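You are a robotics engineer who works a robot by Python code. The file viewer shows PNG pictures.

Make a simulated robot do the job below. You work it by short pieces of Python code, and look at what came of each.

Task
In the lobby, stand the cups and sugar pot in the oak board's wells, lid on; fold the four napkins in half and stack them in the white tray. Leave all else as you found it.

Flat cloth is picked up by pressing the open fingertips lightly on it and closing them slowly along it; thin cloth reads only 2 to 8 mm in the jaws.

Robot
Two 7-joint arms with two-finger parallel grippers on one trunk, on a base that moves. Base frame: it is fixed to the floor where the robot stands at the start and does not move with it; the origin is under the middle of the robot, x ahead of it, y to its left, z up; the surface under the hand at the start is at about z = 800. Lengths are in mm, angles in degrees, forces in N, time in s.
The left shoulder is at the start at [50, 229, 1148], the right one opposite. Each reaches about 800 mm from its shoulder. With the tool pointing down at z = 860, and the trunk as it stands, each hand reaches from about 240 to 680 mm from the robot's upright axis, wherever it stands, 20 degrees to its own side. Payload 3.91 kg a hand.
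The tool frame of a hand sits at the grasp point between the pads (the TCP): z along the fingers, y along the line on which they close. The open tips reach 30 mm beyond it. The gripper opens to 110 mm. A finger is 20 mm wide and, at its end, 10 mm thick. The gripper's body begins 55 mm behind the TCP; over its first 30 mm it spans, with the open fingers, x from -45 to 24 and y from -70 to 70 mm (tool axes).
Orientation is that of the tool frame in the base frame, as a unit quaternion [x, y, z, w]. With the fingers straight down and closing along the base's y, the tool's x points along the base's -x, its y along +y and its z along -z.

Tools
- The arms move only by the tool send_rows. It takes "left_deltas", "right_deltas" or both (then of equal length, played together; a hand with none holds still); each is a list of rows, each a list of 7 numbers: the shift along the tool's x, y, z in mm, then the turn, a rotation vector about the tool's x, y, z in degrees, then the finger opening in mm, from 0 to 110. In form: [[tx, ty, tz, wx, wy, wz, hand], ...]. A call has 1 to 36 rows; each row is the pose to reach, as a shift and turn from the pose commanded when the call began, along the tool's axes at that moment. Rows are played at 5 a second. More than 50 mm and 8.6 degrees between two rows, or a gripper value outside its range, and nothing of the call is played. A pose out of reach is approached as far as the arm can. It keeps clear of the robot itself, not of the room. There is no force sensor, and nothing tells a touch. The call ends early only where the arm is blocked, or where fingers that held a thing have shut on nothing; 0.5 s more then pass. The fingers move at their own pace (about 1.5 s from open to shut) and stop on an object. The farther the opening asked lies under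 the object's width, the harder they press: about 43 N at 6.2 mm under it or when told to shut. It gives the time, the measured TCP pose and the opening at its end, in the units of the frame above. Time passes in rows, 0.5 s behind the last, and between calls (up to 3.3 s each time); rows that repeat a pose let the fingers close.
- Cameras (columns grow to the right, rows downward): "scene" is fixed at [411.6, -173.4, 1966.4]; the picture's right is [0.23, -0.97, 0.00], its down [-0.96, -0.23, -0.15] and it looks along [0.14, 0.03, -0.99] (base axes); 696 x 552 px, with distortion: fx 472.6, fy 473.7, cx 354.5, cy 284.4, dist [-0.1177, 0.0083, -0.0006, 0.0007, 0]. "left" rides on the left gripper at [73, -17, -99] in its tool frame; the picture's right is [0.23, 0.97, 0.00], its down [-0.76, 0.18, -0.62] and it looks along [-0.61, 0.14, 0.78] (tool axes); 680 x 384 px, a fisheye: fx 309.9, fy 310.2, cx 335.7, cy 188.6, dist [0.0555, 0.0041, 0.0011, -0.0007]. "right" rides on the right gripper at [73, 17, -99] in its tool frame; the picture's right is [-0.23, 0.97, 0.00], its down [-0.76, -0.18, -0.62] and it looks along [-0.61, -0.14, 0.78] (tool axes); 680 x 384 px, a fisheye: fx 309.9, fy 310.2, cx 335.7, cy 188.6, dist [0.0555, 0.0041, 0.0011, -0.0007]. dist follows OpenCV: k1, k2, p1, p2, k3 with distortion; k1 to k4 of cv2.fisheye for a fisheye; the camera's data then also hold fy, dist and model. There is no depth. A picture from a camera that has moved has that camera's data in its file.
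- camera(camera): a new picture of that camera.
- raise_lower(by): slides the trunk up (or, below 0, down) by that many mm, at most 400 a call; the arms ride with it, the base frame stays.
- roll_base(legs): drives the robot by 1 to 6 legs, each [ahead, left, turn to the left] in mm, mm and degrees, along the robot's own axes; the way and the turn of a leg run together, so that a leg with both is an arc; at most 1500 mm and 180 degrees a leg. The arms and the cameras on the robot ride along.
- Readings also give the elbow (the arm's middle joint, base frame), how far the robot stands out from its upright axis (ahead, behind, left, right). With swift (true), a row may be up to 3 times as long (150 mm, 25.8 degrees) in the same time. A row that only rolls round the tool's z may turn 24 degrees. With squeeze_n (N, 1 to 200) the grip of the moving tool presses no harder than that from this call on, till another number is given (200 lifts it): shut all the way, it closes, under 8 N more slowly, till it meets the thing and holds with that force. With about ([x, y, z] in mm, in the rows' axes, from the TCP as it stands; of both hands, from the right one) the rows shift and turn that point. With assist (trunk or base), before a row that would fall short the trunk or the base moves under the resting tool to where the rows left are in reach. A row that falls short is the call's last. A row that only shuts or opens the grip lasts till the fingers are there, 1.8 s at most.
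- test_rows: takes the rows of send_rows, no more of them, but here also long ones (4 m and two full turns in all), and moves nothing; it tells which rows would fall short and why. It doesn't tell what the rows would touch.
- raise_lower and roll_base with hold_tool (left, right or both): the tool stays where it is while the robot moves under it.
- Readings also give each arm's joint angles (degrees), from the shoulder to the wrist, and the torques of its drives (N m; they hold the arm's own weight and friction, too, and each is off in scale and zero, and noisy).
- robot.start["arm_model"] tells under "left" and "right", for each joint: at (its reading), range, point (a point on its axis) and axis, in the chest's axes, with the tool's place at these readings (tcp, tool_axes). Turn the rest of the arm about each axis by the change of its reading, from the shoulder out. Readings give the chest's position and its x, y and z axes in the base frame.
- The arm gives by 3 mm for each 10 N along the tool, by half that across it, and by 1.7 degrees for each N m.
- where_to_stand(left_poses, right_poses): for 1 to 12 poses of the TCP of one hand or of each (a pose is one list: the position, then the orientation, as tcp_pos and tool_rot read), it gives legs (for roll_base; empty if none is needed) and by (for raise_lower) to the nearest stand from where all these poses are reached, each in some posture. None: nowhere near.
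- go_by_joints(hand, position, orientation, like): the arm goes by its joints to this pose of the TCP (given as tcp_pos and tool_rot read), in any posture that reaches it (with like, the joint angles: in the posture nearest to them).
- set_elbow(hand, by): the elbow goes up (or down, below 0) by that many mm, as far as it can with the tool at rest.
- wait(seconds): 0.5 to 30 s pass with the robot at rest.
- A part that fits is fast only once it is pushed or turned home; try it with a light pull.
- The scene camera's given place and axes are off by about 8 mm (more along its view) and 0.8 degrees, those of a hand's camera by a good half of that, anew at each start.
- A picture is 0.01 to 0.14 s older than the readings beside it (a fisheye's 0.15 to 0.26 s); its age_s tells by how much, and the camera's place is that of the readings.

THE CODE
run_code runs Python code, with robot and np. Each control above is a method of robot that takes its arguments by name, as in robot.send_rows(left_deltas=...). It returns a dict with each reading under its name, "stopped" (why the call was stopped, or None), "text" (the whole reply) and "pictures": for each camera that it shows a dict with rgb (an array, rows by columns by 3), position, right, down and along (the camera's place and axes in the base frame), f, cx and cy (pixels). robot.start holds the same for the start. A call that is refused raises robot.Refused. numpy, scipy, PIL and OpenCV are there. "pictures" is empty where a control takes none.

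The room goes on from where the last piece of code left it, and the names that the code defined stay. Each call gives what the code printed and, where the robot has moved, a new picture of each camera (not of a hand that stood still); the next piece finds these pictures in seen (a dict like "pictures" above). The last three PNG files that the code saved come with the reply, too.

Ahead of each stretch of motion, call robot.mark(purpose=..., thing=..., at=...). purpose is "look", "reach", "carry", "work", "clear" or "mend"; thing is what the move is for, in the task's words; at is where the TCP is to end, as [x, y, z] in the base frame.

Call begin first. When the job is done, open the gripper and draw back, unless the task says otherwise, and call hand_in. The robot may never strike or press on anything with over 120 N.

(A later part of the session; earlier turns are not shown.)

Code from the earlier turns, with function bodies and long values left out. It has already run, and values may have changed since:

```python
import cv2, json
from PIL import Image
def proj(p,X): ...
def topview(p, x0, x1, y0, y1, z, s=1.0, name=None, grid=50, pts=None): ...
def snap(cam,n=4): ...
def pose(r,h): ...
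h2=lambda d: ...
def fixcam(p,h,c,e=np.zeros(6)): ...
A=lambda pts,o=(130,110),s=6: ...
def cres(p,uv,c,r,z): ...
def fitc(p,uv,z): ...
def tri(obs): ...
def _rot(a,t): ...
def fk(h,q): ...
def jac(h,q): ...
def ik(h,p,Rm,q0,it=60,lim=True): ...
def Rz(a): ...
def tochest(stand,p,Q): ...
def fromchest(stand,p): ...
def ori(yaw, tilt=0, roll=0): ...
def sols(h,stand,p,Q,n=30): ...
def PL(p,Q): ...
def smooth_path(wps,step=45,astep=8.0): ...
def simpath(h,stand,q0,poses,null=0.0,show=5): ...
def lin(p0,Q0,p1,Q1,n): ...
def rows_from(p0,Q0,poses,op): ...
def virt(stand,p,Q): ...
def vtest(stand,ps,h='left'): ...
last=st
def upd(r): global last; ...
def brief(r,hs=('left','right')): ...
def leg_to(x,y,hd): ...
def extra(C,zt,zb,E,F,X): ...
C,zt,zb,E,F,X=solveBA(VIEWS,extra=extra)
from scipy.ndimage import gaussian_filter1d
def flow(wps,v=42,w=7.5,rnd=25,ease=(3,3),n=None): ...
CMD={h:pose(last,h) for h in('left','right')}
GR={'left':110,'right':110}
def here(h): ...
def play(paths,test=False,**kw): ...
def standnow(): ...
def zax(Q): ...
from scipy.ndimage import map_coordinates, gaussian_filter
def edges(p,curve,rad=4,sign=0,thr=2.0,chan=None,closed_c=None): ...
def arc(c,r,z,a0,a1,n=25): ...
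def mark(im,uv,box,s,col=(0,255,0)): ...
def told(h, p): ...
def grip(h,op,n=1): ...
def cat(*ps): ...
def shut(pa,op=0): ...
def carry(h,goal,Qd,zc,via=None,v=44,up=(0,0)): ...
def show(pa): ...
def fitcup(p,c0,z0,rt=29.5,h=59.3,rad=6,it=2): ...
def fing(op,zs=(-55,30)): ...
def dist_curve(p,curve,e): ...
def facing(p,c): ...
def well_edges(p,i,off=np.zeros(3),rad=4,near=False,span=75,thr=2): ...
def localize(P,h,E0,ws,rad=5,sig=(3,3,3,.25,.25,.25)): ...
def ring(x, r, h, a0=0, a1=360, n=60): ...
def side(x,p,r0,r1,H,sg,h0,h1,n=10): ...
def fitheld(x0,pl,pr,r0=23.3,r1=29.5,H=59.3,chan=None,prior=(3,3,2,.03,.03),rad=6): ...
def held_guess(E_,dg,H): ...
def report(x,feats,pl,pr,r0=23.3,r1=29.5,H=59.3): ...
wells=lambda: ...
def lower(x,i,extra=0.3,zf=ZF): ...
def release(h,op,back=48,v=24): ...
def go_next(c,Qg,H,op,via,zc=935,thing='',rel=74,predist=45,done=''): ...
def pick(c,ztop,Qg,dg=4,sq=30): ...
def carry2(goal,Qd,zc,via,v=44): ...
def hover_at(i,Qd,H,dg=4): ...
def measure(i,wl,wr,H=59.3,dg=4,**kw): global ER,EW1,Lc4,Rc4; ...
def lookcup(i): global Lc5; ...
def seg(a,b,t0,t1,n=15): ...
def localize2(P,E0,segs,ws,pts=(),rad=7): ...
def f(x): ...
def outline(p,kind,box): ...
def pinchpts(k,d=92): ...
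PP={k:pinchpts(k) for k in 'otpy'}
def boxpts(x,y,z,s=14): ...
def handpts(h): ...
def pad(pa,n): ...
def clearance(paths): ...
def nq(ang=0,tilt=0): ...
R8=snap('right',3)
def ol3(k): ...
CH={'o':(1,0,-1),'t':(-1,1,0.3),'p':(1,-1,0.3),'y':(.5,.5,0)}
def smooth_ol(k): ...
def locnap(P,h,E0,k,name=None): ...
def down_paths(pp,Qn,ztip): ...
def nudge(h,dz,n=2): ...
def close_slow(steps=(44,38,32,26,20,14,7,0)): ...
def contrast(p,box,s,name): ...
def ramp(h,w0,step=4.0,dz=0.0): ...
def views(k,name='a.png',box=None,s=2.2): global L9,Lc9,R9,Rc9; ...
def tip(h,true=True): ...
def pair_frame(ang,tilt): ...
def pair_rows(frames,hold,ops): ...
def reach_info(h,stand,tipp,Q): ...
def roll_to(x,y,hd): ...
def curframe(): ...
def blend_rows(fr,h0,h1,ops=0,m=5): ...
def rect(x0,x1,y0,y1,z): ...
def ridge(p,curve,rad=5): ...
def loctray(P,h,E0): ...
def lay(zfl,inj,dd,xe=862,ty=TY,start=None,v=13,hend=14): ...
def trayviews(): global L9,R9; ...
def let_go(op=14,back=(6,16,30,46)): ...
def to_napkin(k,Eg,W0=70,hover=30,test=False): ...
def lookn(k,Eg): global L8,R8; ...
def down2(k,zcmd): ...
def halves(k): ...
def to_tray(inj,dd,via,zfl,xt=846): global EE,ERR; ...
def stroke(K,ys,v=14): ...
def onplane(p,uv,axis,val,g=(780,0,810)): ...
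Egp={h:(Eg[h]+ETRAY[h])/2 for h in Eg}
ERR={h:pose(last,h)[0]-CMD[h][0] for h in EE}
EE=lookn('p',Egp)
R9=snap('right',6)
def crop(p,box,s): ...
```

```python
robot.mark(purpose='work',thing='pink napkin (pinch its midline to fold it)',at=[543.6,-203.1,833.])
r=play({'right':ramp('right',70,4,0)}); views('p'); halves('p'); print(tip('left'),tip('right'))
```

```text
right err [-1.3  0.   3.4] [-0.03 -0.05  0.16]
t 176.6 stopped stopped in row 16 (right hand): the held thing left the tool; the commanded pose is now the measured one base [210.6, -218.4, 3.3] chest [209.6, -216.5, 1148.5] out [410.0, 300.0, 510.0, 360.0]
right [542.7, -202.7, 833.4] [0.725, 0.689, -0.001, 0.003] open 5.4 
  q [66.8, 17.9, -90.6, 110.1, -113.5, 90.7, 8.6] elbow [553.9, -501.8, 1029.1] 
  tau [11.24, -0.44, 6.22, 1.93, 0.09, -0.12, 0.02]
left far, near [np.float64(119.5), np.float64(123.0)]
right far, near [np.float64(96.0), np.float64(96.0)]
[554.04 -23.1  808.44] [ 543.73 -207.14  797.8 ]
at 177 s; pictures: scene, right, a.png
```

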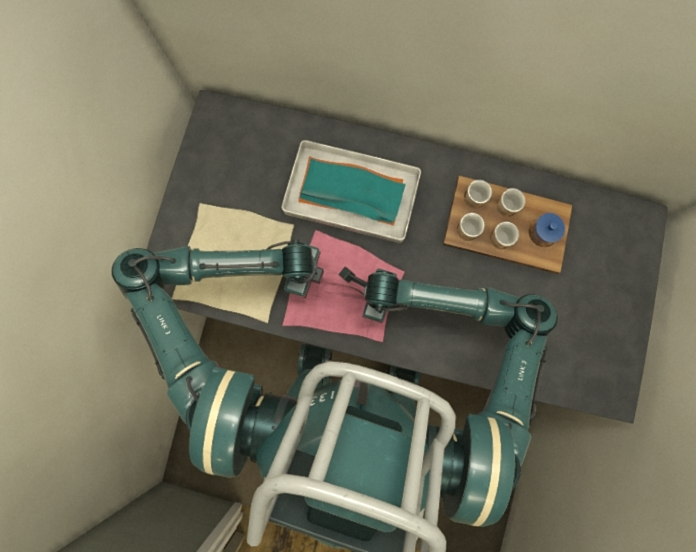

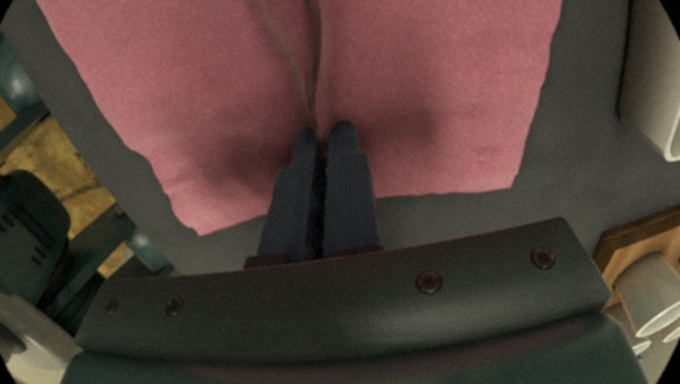

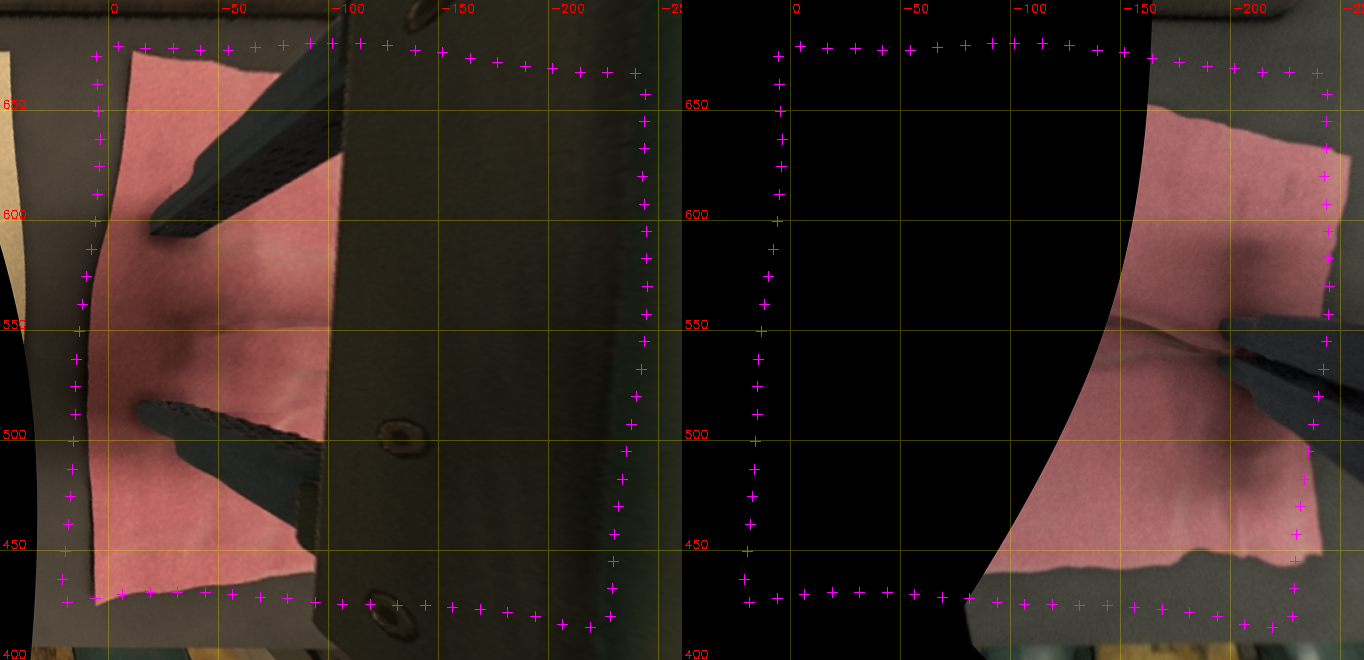

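```python
R9=snap('right',8); L9=snap('left',8); S9=snap('scene',8)
contrast(R9,(220,0,420,170),6,'a.png'); contrast(L9,(190,30,490,250),4,'b.png')
o=topview(fixcam(S9,'scene',C['scene']),410,690,-260,30,zt+4,3.5,grid=0).astype(float)
g=o[...,0]; g=np.clip((g-90)/(215-90),0,1)*255; Image.fromarray(g.astype(np.uint8)).save('c.png')
```

```text
at 177 s; pictures: a.png, b.png, c.png
```

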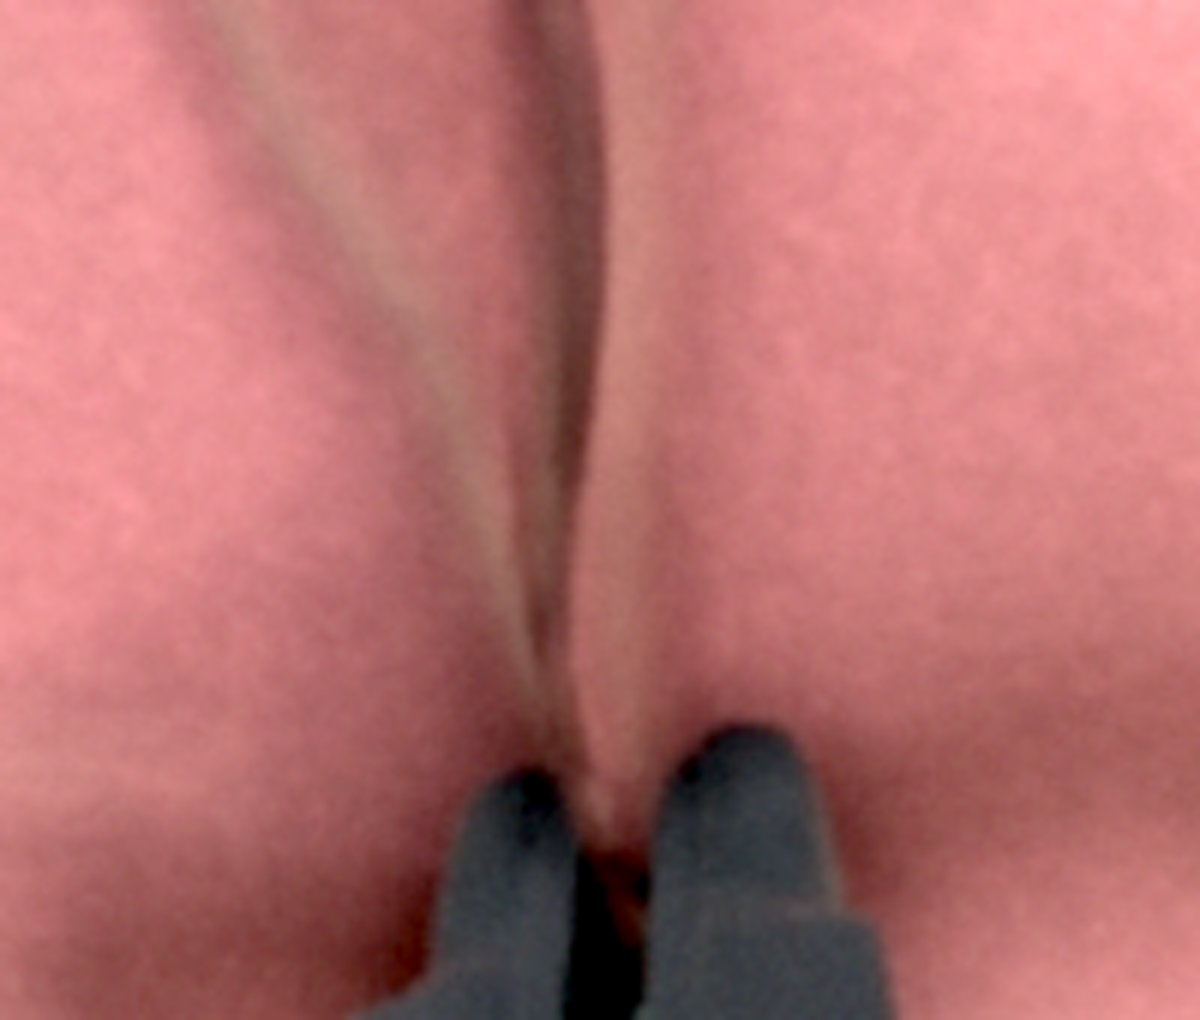

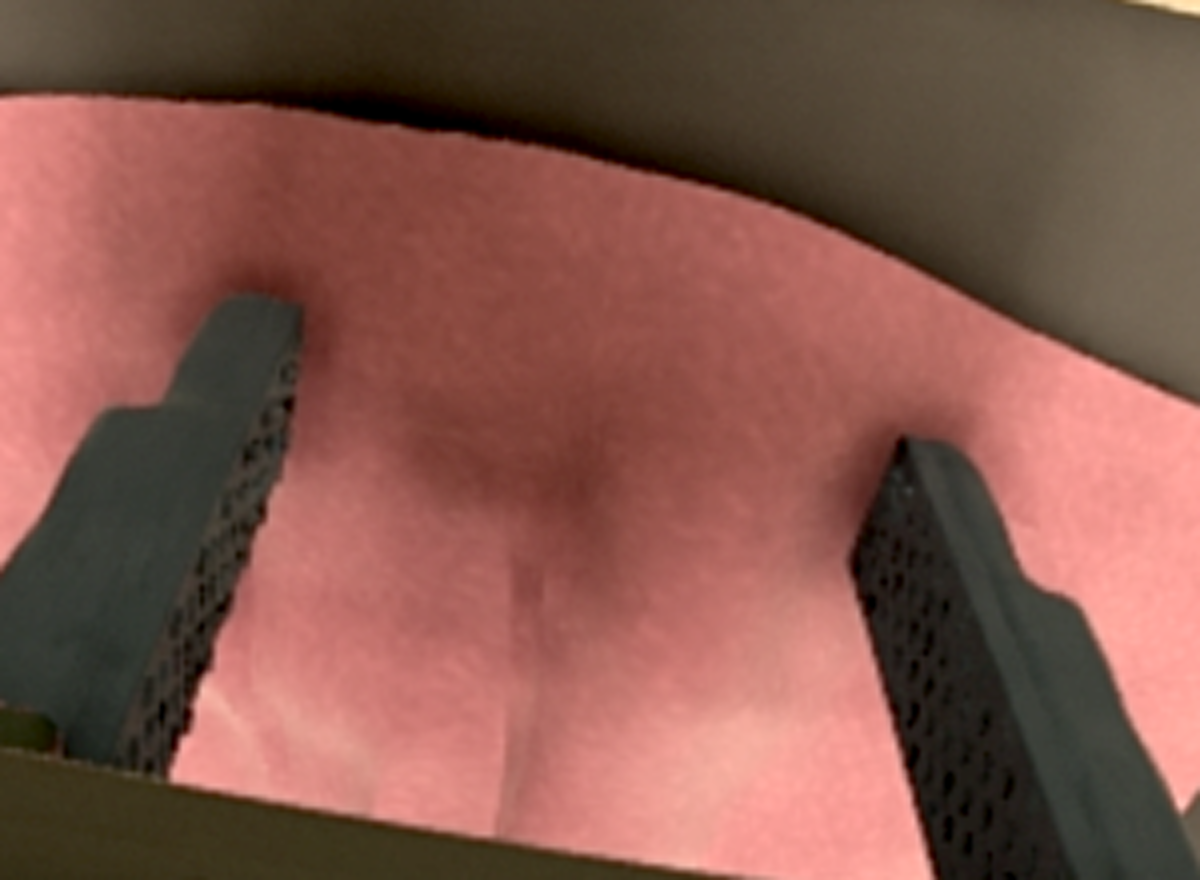

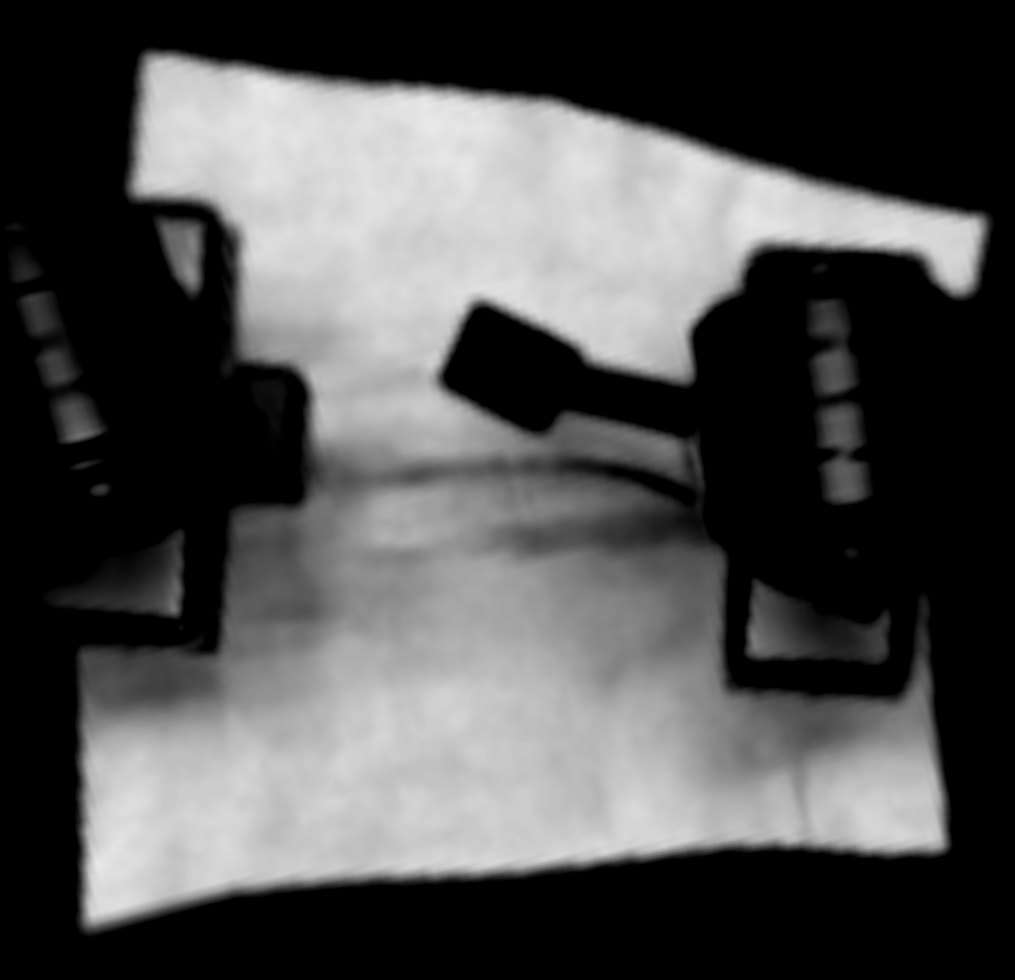

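```python
GR['right']=6
Lc9=fixcam(L9,'left',C['left'],EE['left'])
ang=PP['p'][1]; u=np.array([np.cos(np.radians(ang)),np.sin(np.radians(ang)),0]); s=np.arange(85,140,.25)
g=gaussian_filter(Lc9['rgb'].astype(float)@np.array(CH['p'],float),.7)
for y in(-12,-18,-24,-30):
    res=[]
    for sg in(1,-1):
        uv=proj(Lc9,np.array([553,y,zt+2])+sg*s[:,None]*u); v=map_coordinates(g,[uv[:,1],uv[:,0]],order=1); res.append(s[np.argmin(gaussian_filter1d(v,4,order=1))])
    print(y,res)
PP['p'][0]['left']=np.array([552.,-15.])
pa=down2('p',{'left':827,'right':830}); pa={'left':(pa['left'][0],[66,62,62,62,62])}
show(pa['left'])
robot.mark(purpose='reach',thing='pink napkin',at=[548.6,-17.6,829.])
r=play(pa); print(tip('left'))
```

```text
-12 [np.float64(122.25), np.float64(124.0)]
-18 [np.float64(121.25), np.float64(122.5)]
-24 [np.float64(120.5), np.float64(122.0)]
-30 [np.float64(120.0), np.float64(122.75)]
5 [[549, -21, 834], [548, -17, 831], [548, -17, 829], [548, -17, 828], [548, -17, 827]]
left err [ 0.8 -0.4  2. ] [ 0.15 -0.09  0.  ]
t 177.7 stopped None base [210.6, -218.4, 3.2] chest [209.3, -216.7, 1148.8] out [410.0, 300.0, 520.0, 360.0]
left [548.9, -17.7, 829.0] [0.726, 0.688, -0.002, -0.002] open 61.8 
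  q [74.4, 50.3, -98.8, 121.7, 70.5, -78.1, -22.2] elbow [436.9, 252.0, 1088.1] 
  tau [8.92, 0.66, 4.31, 1.04, -0.02, -0.08, -0.03]
[552.16 -15.1  799.44]
at 178 s; pictures: scene, left
```

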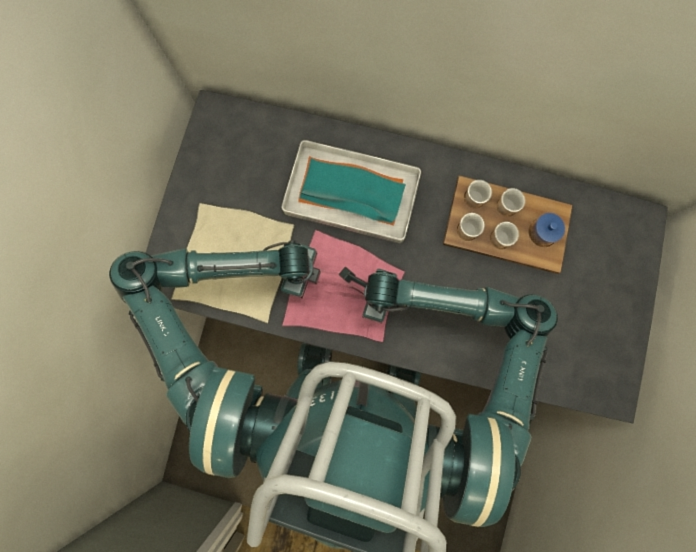

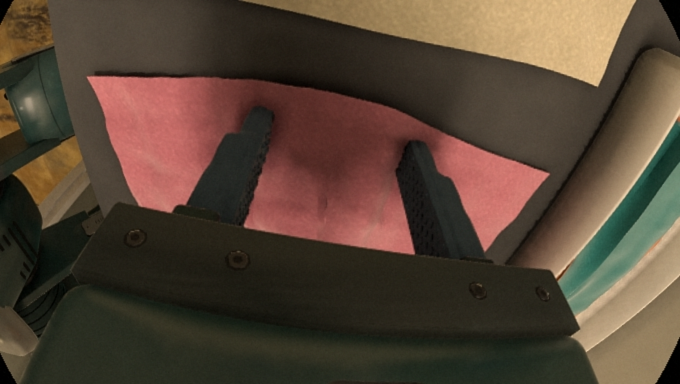

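```python
robot.mark(purpose='work',thing='pink napkin (pinch its midline to fold it)',at=[548.6,-17.6,829.])
pl=ramp('left',62,4,1.2); pl=(pl[0][:-1],pl[1][:-1]); print(pl[1])
r=play({'left':pl}); views('p'); halves('p'); print(tip('left'),tip('right'))
contrast(snap('left',6),(190,30,490,250),4,'b.png')
o=topview(fixcam(snap('scene',8),'scene',C['scene']),410,690,-260,30,zt+4,3.5,grid=0).astype(float)
g=o[...,0]; g=np.clip((g-70)/(215-70),0,1)*255; Image.fromarray(g.astype(np.uint8)).save('c.png')
```

```text
[np.float64(58.0), np.float64(54.0), np.float64(50.0), np.float64(46.0), np.float64(42.0), np.float64(38.0), np.float64(34.0), np.float64(30.0), np.float64(26.0), np.float64(22.0), np.float64(18.0), np.float64(14.0), np.float64(10.0), np.float64(6.0)]
left err [ 2.4 -0.1  3.2] [ 0.14 -0.41  0.  ]
t 183.9 stopped stopped in row 13 (left hand): the held thing left the tool; the commanded pose is now the measured one base [210.5, -218.4, 3.3] chest [209.6, -216.5, 1148.6] out [410.0, 300.0, 520.0, 360.0]
left [550.5, -17.4, 829.1] [0.726, 0.688, 0.0, 0.0] open 9.3 
  q [74.3, 50.3, -98.6, 121.7, 70.3, -78.0, -22.3] elbow [436.9, 253.1, 1088.2] 
  tau [9.48, 0.8, 4.9, 1.9, 0.03, -0.13, 0.0]
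left far, near [np.float64(92.0), np.float64(95.5)]
right far, near [np.float64(93.75), np.float64(96.25)]
[553.93 -14.8  799.54] [ 543.73 -207.14  797.9 ]
at 184 s; pictures: scene, left, a.png, b.png, c.png
```

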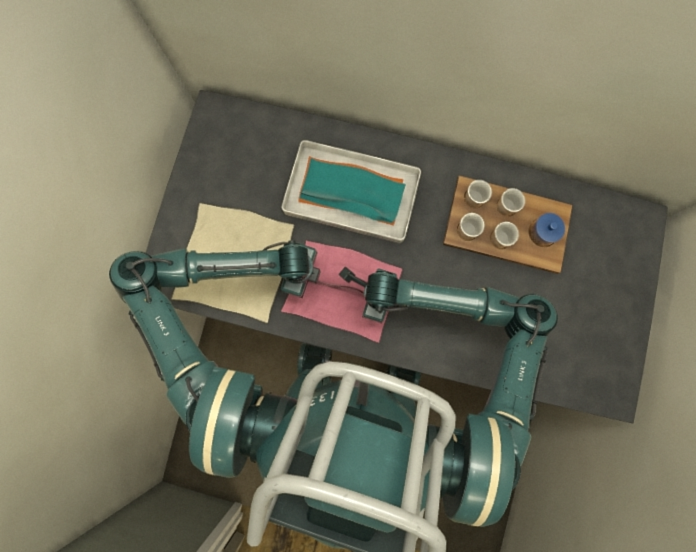

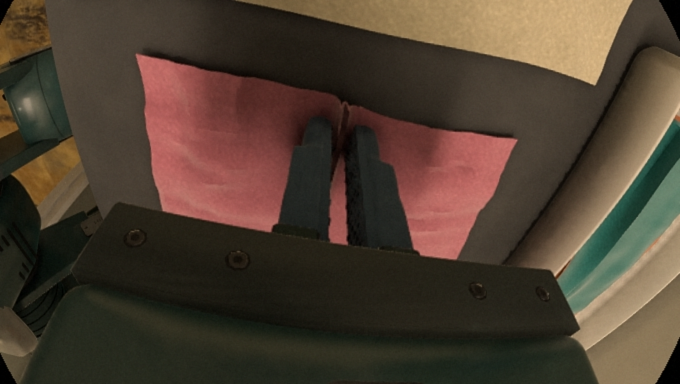

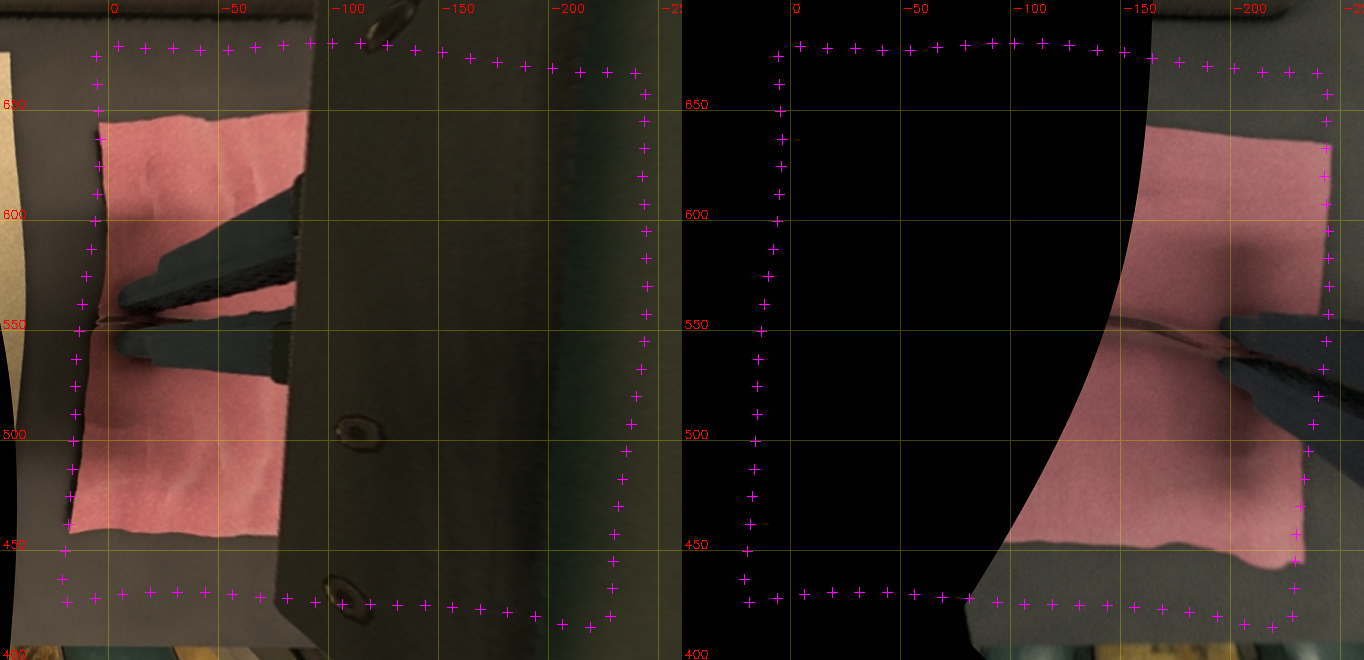

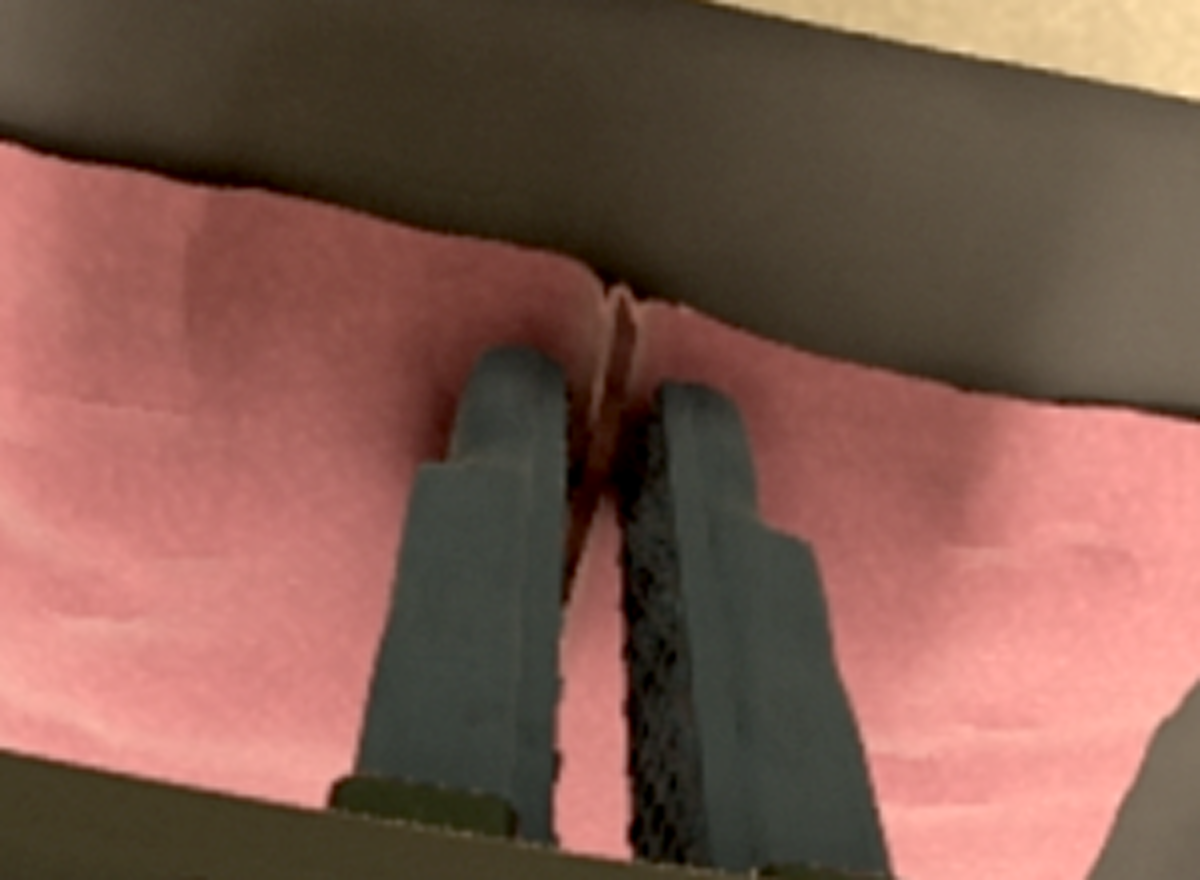

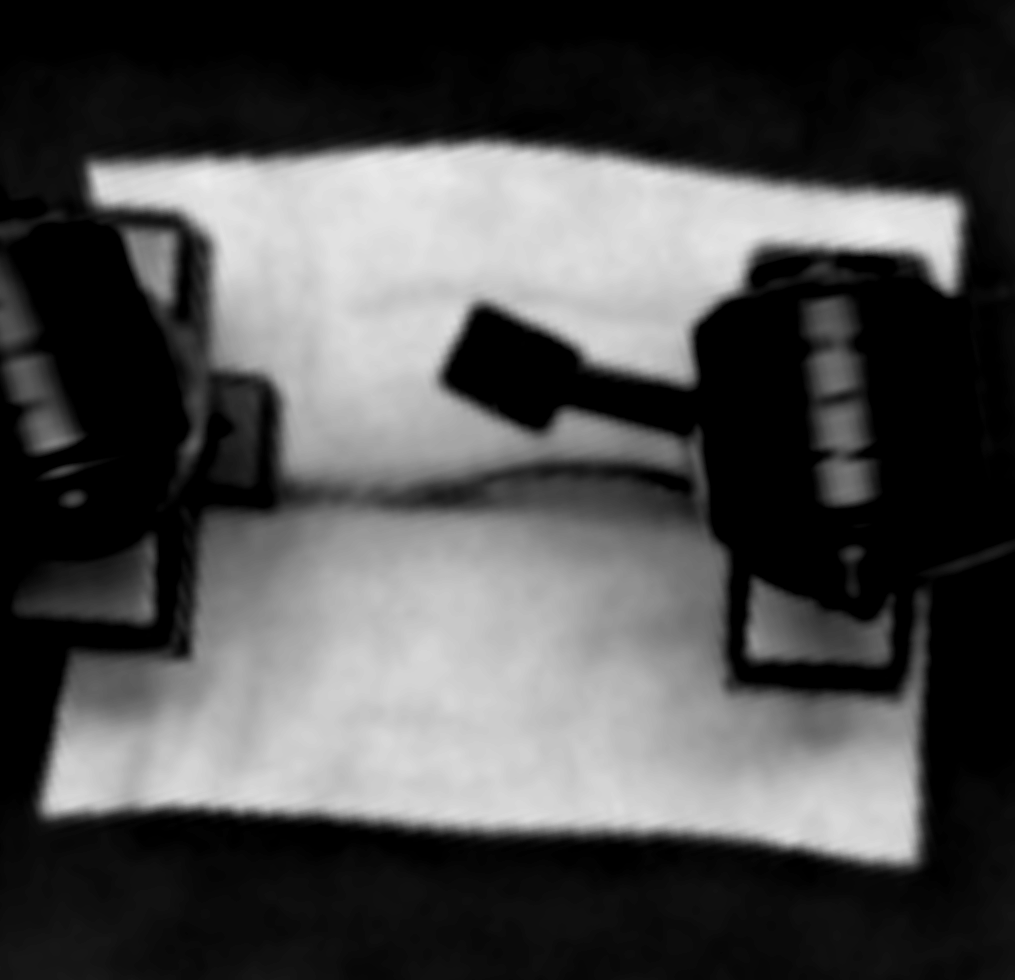

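```python
pa={}
for h in('left','right'):
    CMD[h]=pose(last,h); p0,Q0=CMD[h]; pa[h]=([(p0-[0,0,1.5],Q0),(p0-[0,0,1.5],Q0)],[3,0] if h=='left' else [0,0])
pa={h:([pa[h][0][0],pa[h][0][0]],[0,0]) for h in pa}
r=play(pa); views('p'); HV=halves('p'); print(tip('left'),tip('right'))
```

```text
left err [-0.5 -0.1  1.3] [0. 0. 0.]
right err [-0.1  0.1  1.3] [ 0.16 -0.    0.  ]
t 184.4 stopped None base [210.5, -218.4, 3.3] chest [209.2, -216.6, 1148.8] out [410.0, 300.0, 520.0, 360.0]
left [550.0, -17.5, 828.9] [0.726, 0.688, 0.0, 0.0] open 2.7 
  q [74.2, 50.3, -98.6, 121.6, 70.2, -78.0, -22.2] elbow [437.0, 252.2, 1088.0] 
  tau [8.81, 0.5, 4.47, 0.88, -0.32, 0.04, 0.0]
right [542.6, -202.6, 833.3] [0.725, 0.689, 0.0, 0.002] open 2.1 
  q [66.8, 17.9, -90.7, 110.1, -113.6, 90.6, 8.6] elbow [553.1, -501.8, 1029.1] 
  tau [9.67, -1.17, 5.48, 1.27, 0.07, -0.04, 0.06]
left far, near [np.float64(92.0), np.float64(95.25)]
right far, near [np.float64(93.25), np.float64(93.75)]
[553.43 -14.9  799.34] [ 543.63 -206.95  797.7 ]
at 184 s; pictures: scene, right, left, a.png
```

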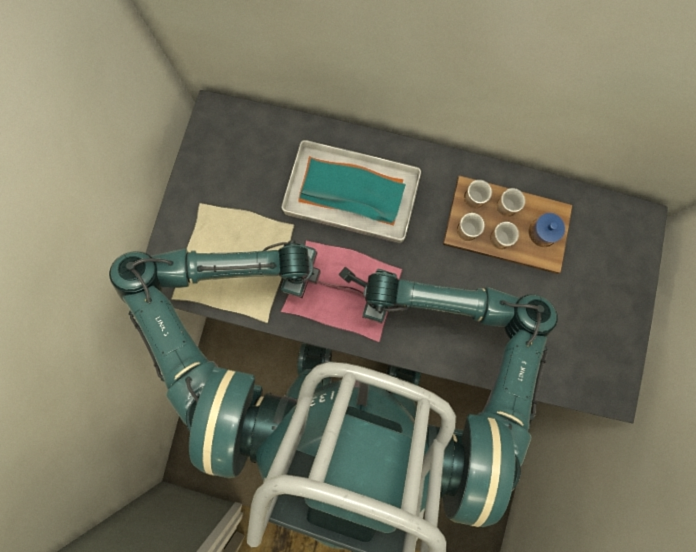

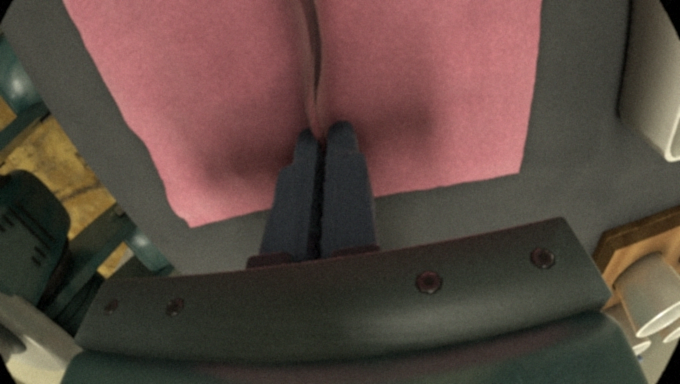

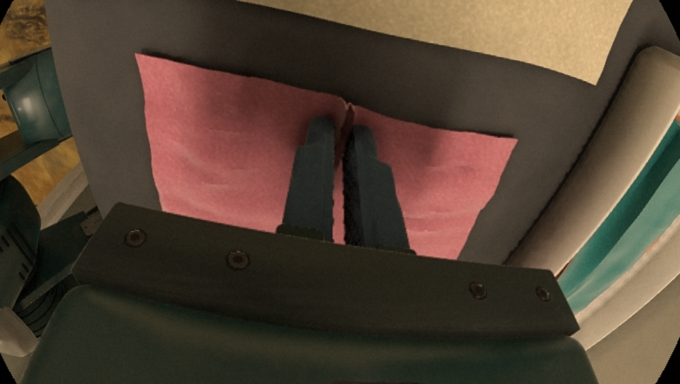

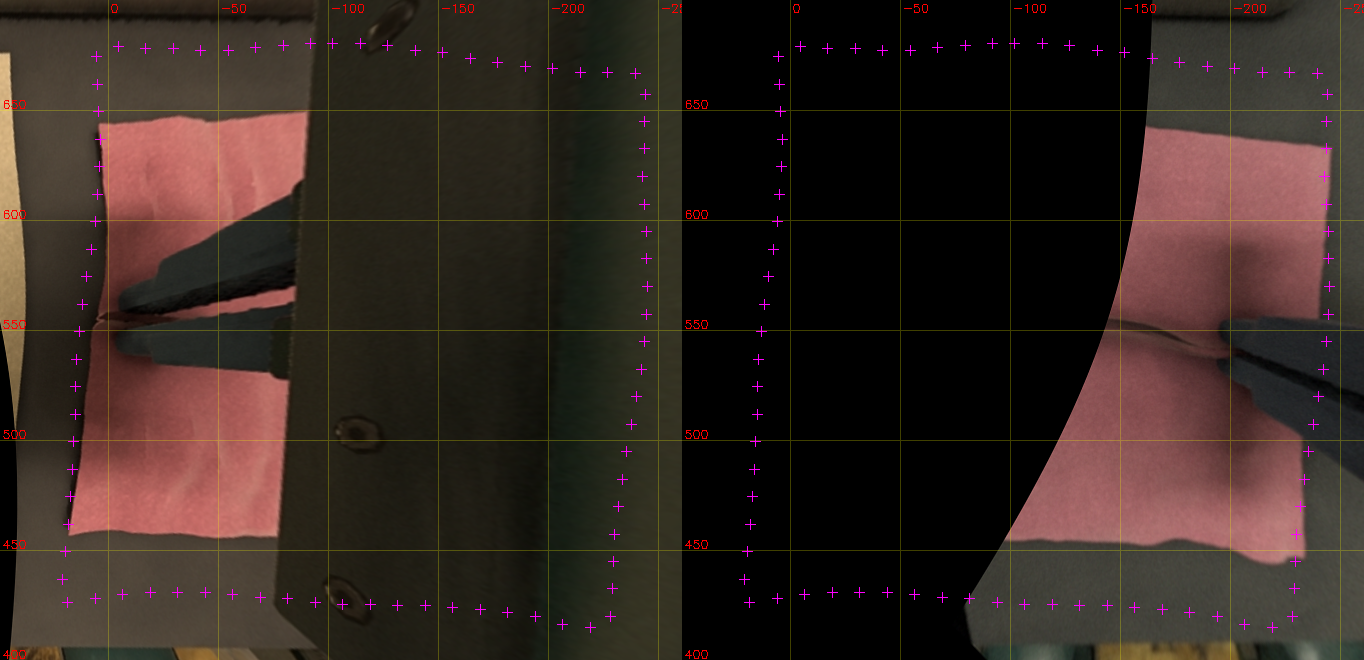

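```python
TY=-68.5
INJ={'left':124.5-93.6,'right':124.5-93.5}; dd=float(np.linalg.norm((tip('left')-tip('right'))[:2])); print(dd)
EE['left'][2]=1.5; EE['right'][2]=-4.2
robot.mark(purpose='carry',thing='pink napkin',at=[815.,28.,950.])
r=to_tray(INJ,dd,via=[((640,-98),8),((735,-82),16),((795,TY-4),21)],zfl=811,xt=830); trayviews(); print(tip('left'),tip('right'))
```

```text
192.30047967319965
18 41
left err [ 0.4 -0.3  0.1] [-0.12  0.19 -0.19]
right err [ 0.5  0.7 -0.1] [0.14 0.17 0.11]
t 188.4 stopped None base [210.6, -218.4, 3.2] chest [209.5, -216.5, 1147.3] out [650.0, 300.0, 470.0, 300.0]
left [815.3, 27.7, 947.3] [0.692, 0.69, 0.151, 0.153] open 2.7 
  q [86.1, 37.9, -88.9, 80.9, 70.7, -69.3, -47.2] elbow [492.0, 203.9, 1130.1] 
  tau [14.37, 0.7, 6.17, 0.09, -0.48, 0.11, 0.01]
right [815.9, -161.2, 954.5] [0.69, 0.691, 0.153, 0.151] open 2.1 
  q [86.2, 2.9, -87.6, 62.6, -116.6, 79.1, -25.0] elbow [582.0, -420.0, 1128.1] 
  tau [16.0, -0.16, 5.47, 0.71, -0.52, -0.07, 0.08]
[830.8   27.38 923.37] [ 830.5  -163.97  923.06]
at 189 s; pictures: scene, right, left, a.png, b.png, c.png
```

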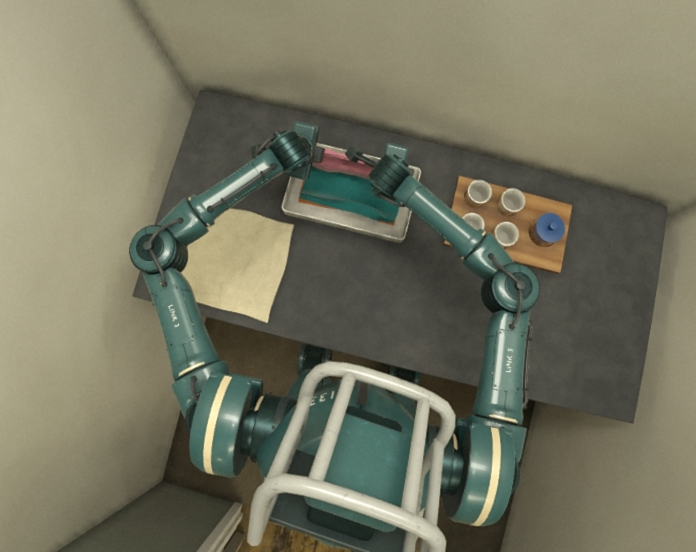

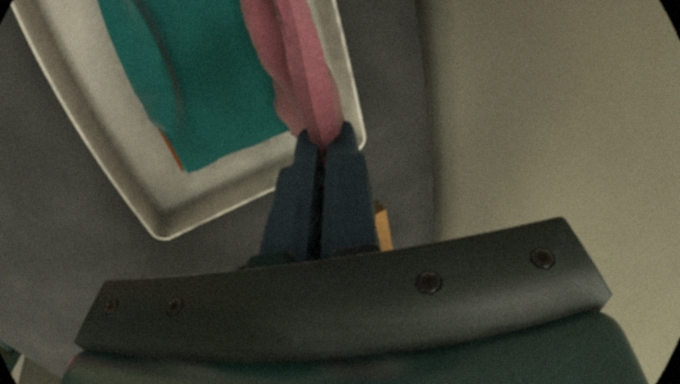

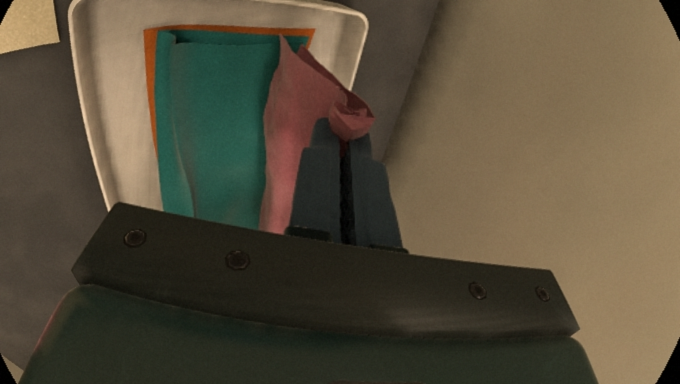

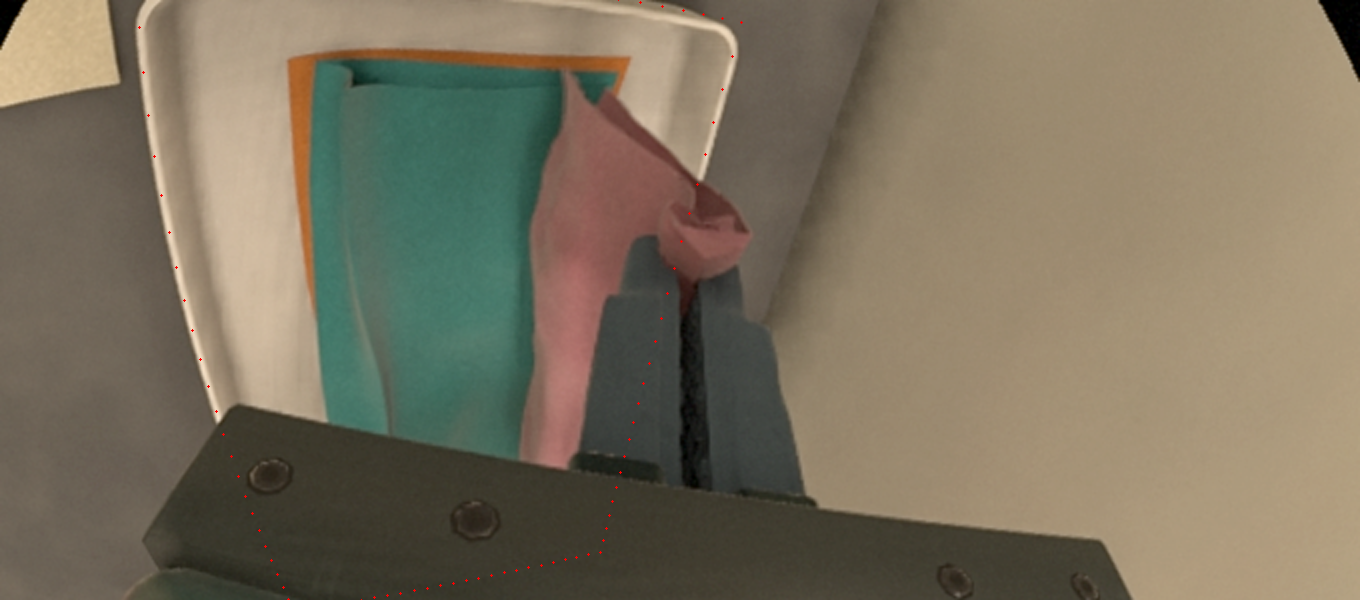

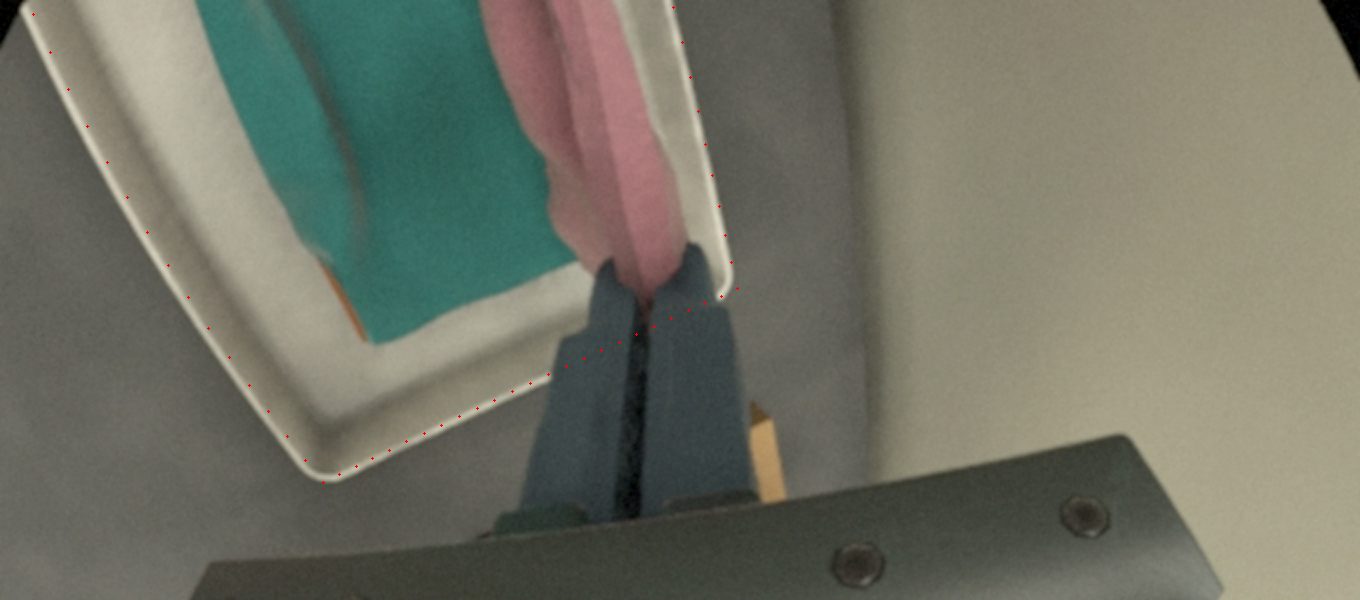

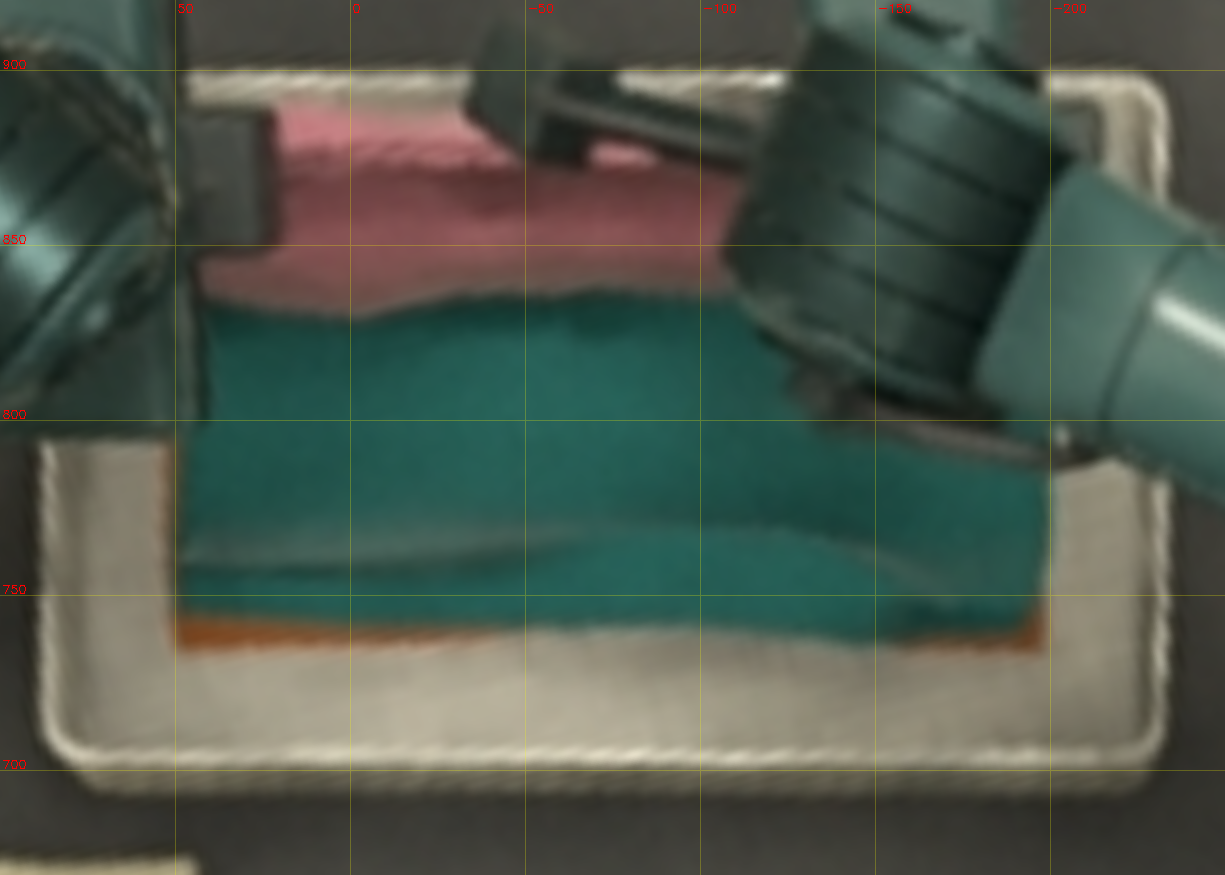

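```python
def lay(zfl,inj,dd,xe=862,ty=None,start=None,v=13,hend=14,tend=40,extra=5):
    ty=TY if ty is None else ty
    L=124.5-(inj['left']+inj['right'])/2; o=(inj['left']-inj['right'])/2; k=(tend-25)/15
    W_=[(xe+6,L+12,25),(xe-4,L-2,25+k),(xe-27,L*.855,25+3*k),(xe-.573*L,L*.59,25+8*k),(xe-.815*L,L*.33,25+13*k),(xe-L+extra,hend,tend)]
    c0,F0,h0=curframe()
    wp=(start or [(c0,F0,0)])+[(np.array([x,ty,zfl+h]),pair_frame(0,t),0) for x,h,t in W_]
    fr,_=flow(wp,v=v,ease=(2,2),rnd=7); out={}
    for h,sg in(('left',1),('right',-1)):
        ps=[]
        for i,(c,F_) in enumerate(fr):
            u=np.clip(1-(c[2]-zfl-hend)/(L-hend),0,1); a=np.radians(25+50*u)
            off=np.array([0,sg*dd/2,0])+sg*o*np.array([np.sin(a),0,-np.cos(a)]); w=min(1,(i+1)/3)
            off=off*w+F_.apply(h0[h])*(1-w); Q=F_*ori(-90); ps.append((c+off-30*zax(Q)-EE[h][:3]-ERR[h],Q))
        out[h]=(ps,[0]*len(ps))
    return out
pa=lay(811,INJ,dd,xe=851,hend=17,tend=46,extra=0); show(pa['left']); print(min(clearance(pa)))
for h in pa: simpath(h,standnow(),last[h+'_joint angles'],pa[h][0],0.02,5)
robot.mark(purpose='carry',thing='pink napkin',at=[float(v) for v in pa['left'][0][-1][0]])
r=play(pa); trayviews(); print(tip('left'),tip('right'))
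```

```text
15 [[819, 28, 946], [827, 28, 944], [836, 28, 940], [834, 28, 932], [825, 28, 924], [813, 28, 917], [802, 28, 910], [792, 28, 901], [782, 28, 892], [772, 28, 883], [762, 28, 873], [753, 28, 863], [743, 28, 854], [736, 28, 848], [733, 28, 845]]
45
0 [819.  28. 946.] [ 86.  38. -89.  80.  70. -69. -48.] [ 494.  202. 1129.] 0.0
5 [813.  28. 917.] [ 81.  39. -88.  84.  63. -65. -43.] [ 485.  210. 1109.] 0.0
10 [762.  28. 873.] [ 71.  49. -89. 102.  39. -58. -25.] [ 442.  246. 1077.] 0.0
14 [733.  28. 845.] [ 63.  52. -89. 109.  22. -56. -15.] [ 417.  257. 1055.] 0.1
0 [ 820. -162.  954.] [  86.    2.  -88.   61. -117.   79.  -26.] [ 581. -417. 1128.] 0.1
5 [ 814. -162.  925.] [  84.    4.  -92.   66. -121.   75.  -20.] [ 581. -426. 1115.] 0.0
10 [ 763. -162.  880.] [  80.    8. -100.   84. -140.   75.    1.] [ 578. -449. 1092.] 0.0
14 [ 733. -162.  853.] [  77.    8. -105.   90. -151.   78.   11.] [ 573. -449. 1072.] 0.1
left err [-0.1 -0.  -0.4] [ 0.05 -0.02 -0.33]
right err [-0.2  0.8 -0.4] [-0.21  0.05  0.09]
t 191.9 stopped None base [210.6, -218.4, 3.2] chest [209.3, -216.4, 1148.3] out [570.0, 300.0, 520.0, 310.0]
left [732.4, 28.1, 845.0] [0.653, 0.649, 0.276, 0.277] open 2.7 
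  q [67.5, 51.9, -94.4, 108.4, 22.1, -54.8, -12.0] elbow [423.1, 257.2, 1067.0] 
  tau [10.93, 3.57, 5.76, 1.03, -0.67, -0.41, -0.07]
right [733.3, -161.7, 852.8] [0.65, 0.652, 0.275, 0.277] open 2.4 
  q [76.0, 8.1, -103.7, 90.3, -151.5, 79.0, 10.3] elbow [573.0, -449.1, 1069.1] 
  tau [13.18, 0.13, 6.35, 0.04, -0.65, 0.56, 0.06]
[756.9   27.78 827.47] [ 756.86 -164.61  827.72]
at 192 s; pictures: scene, right, left, a.png, b.png, c.png
```

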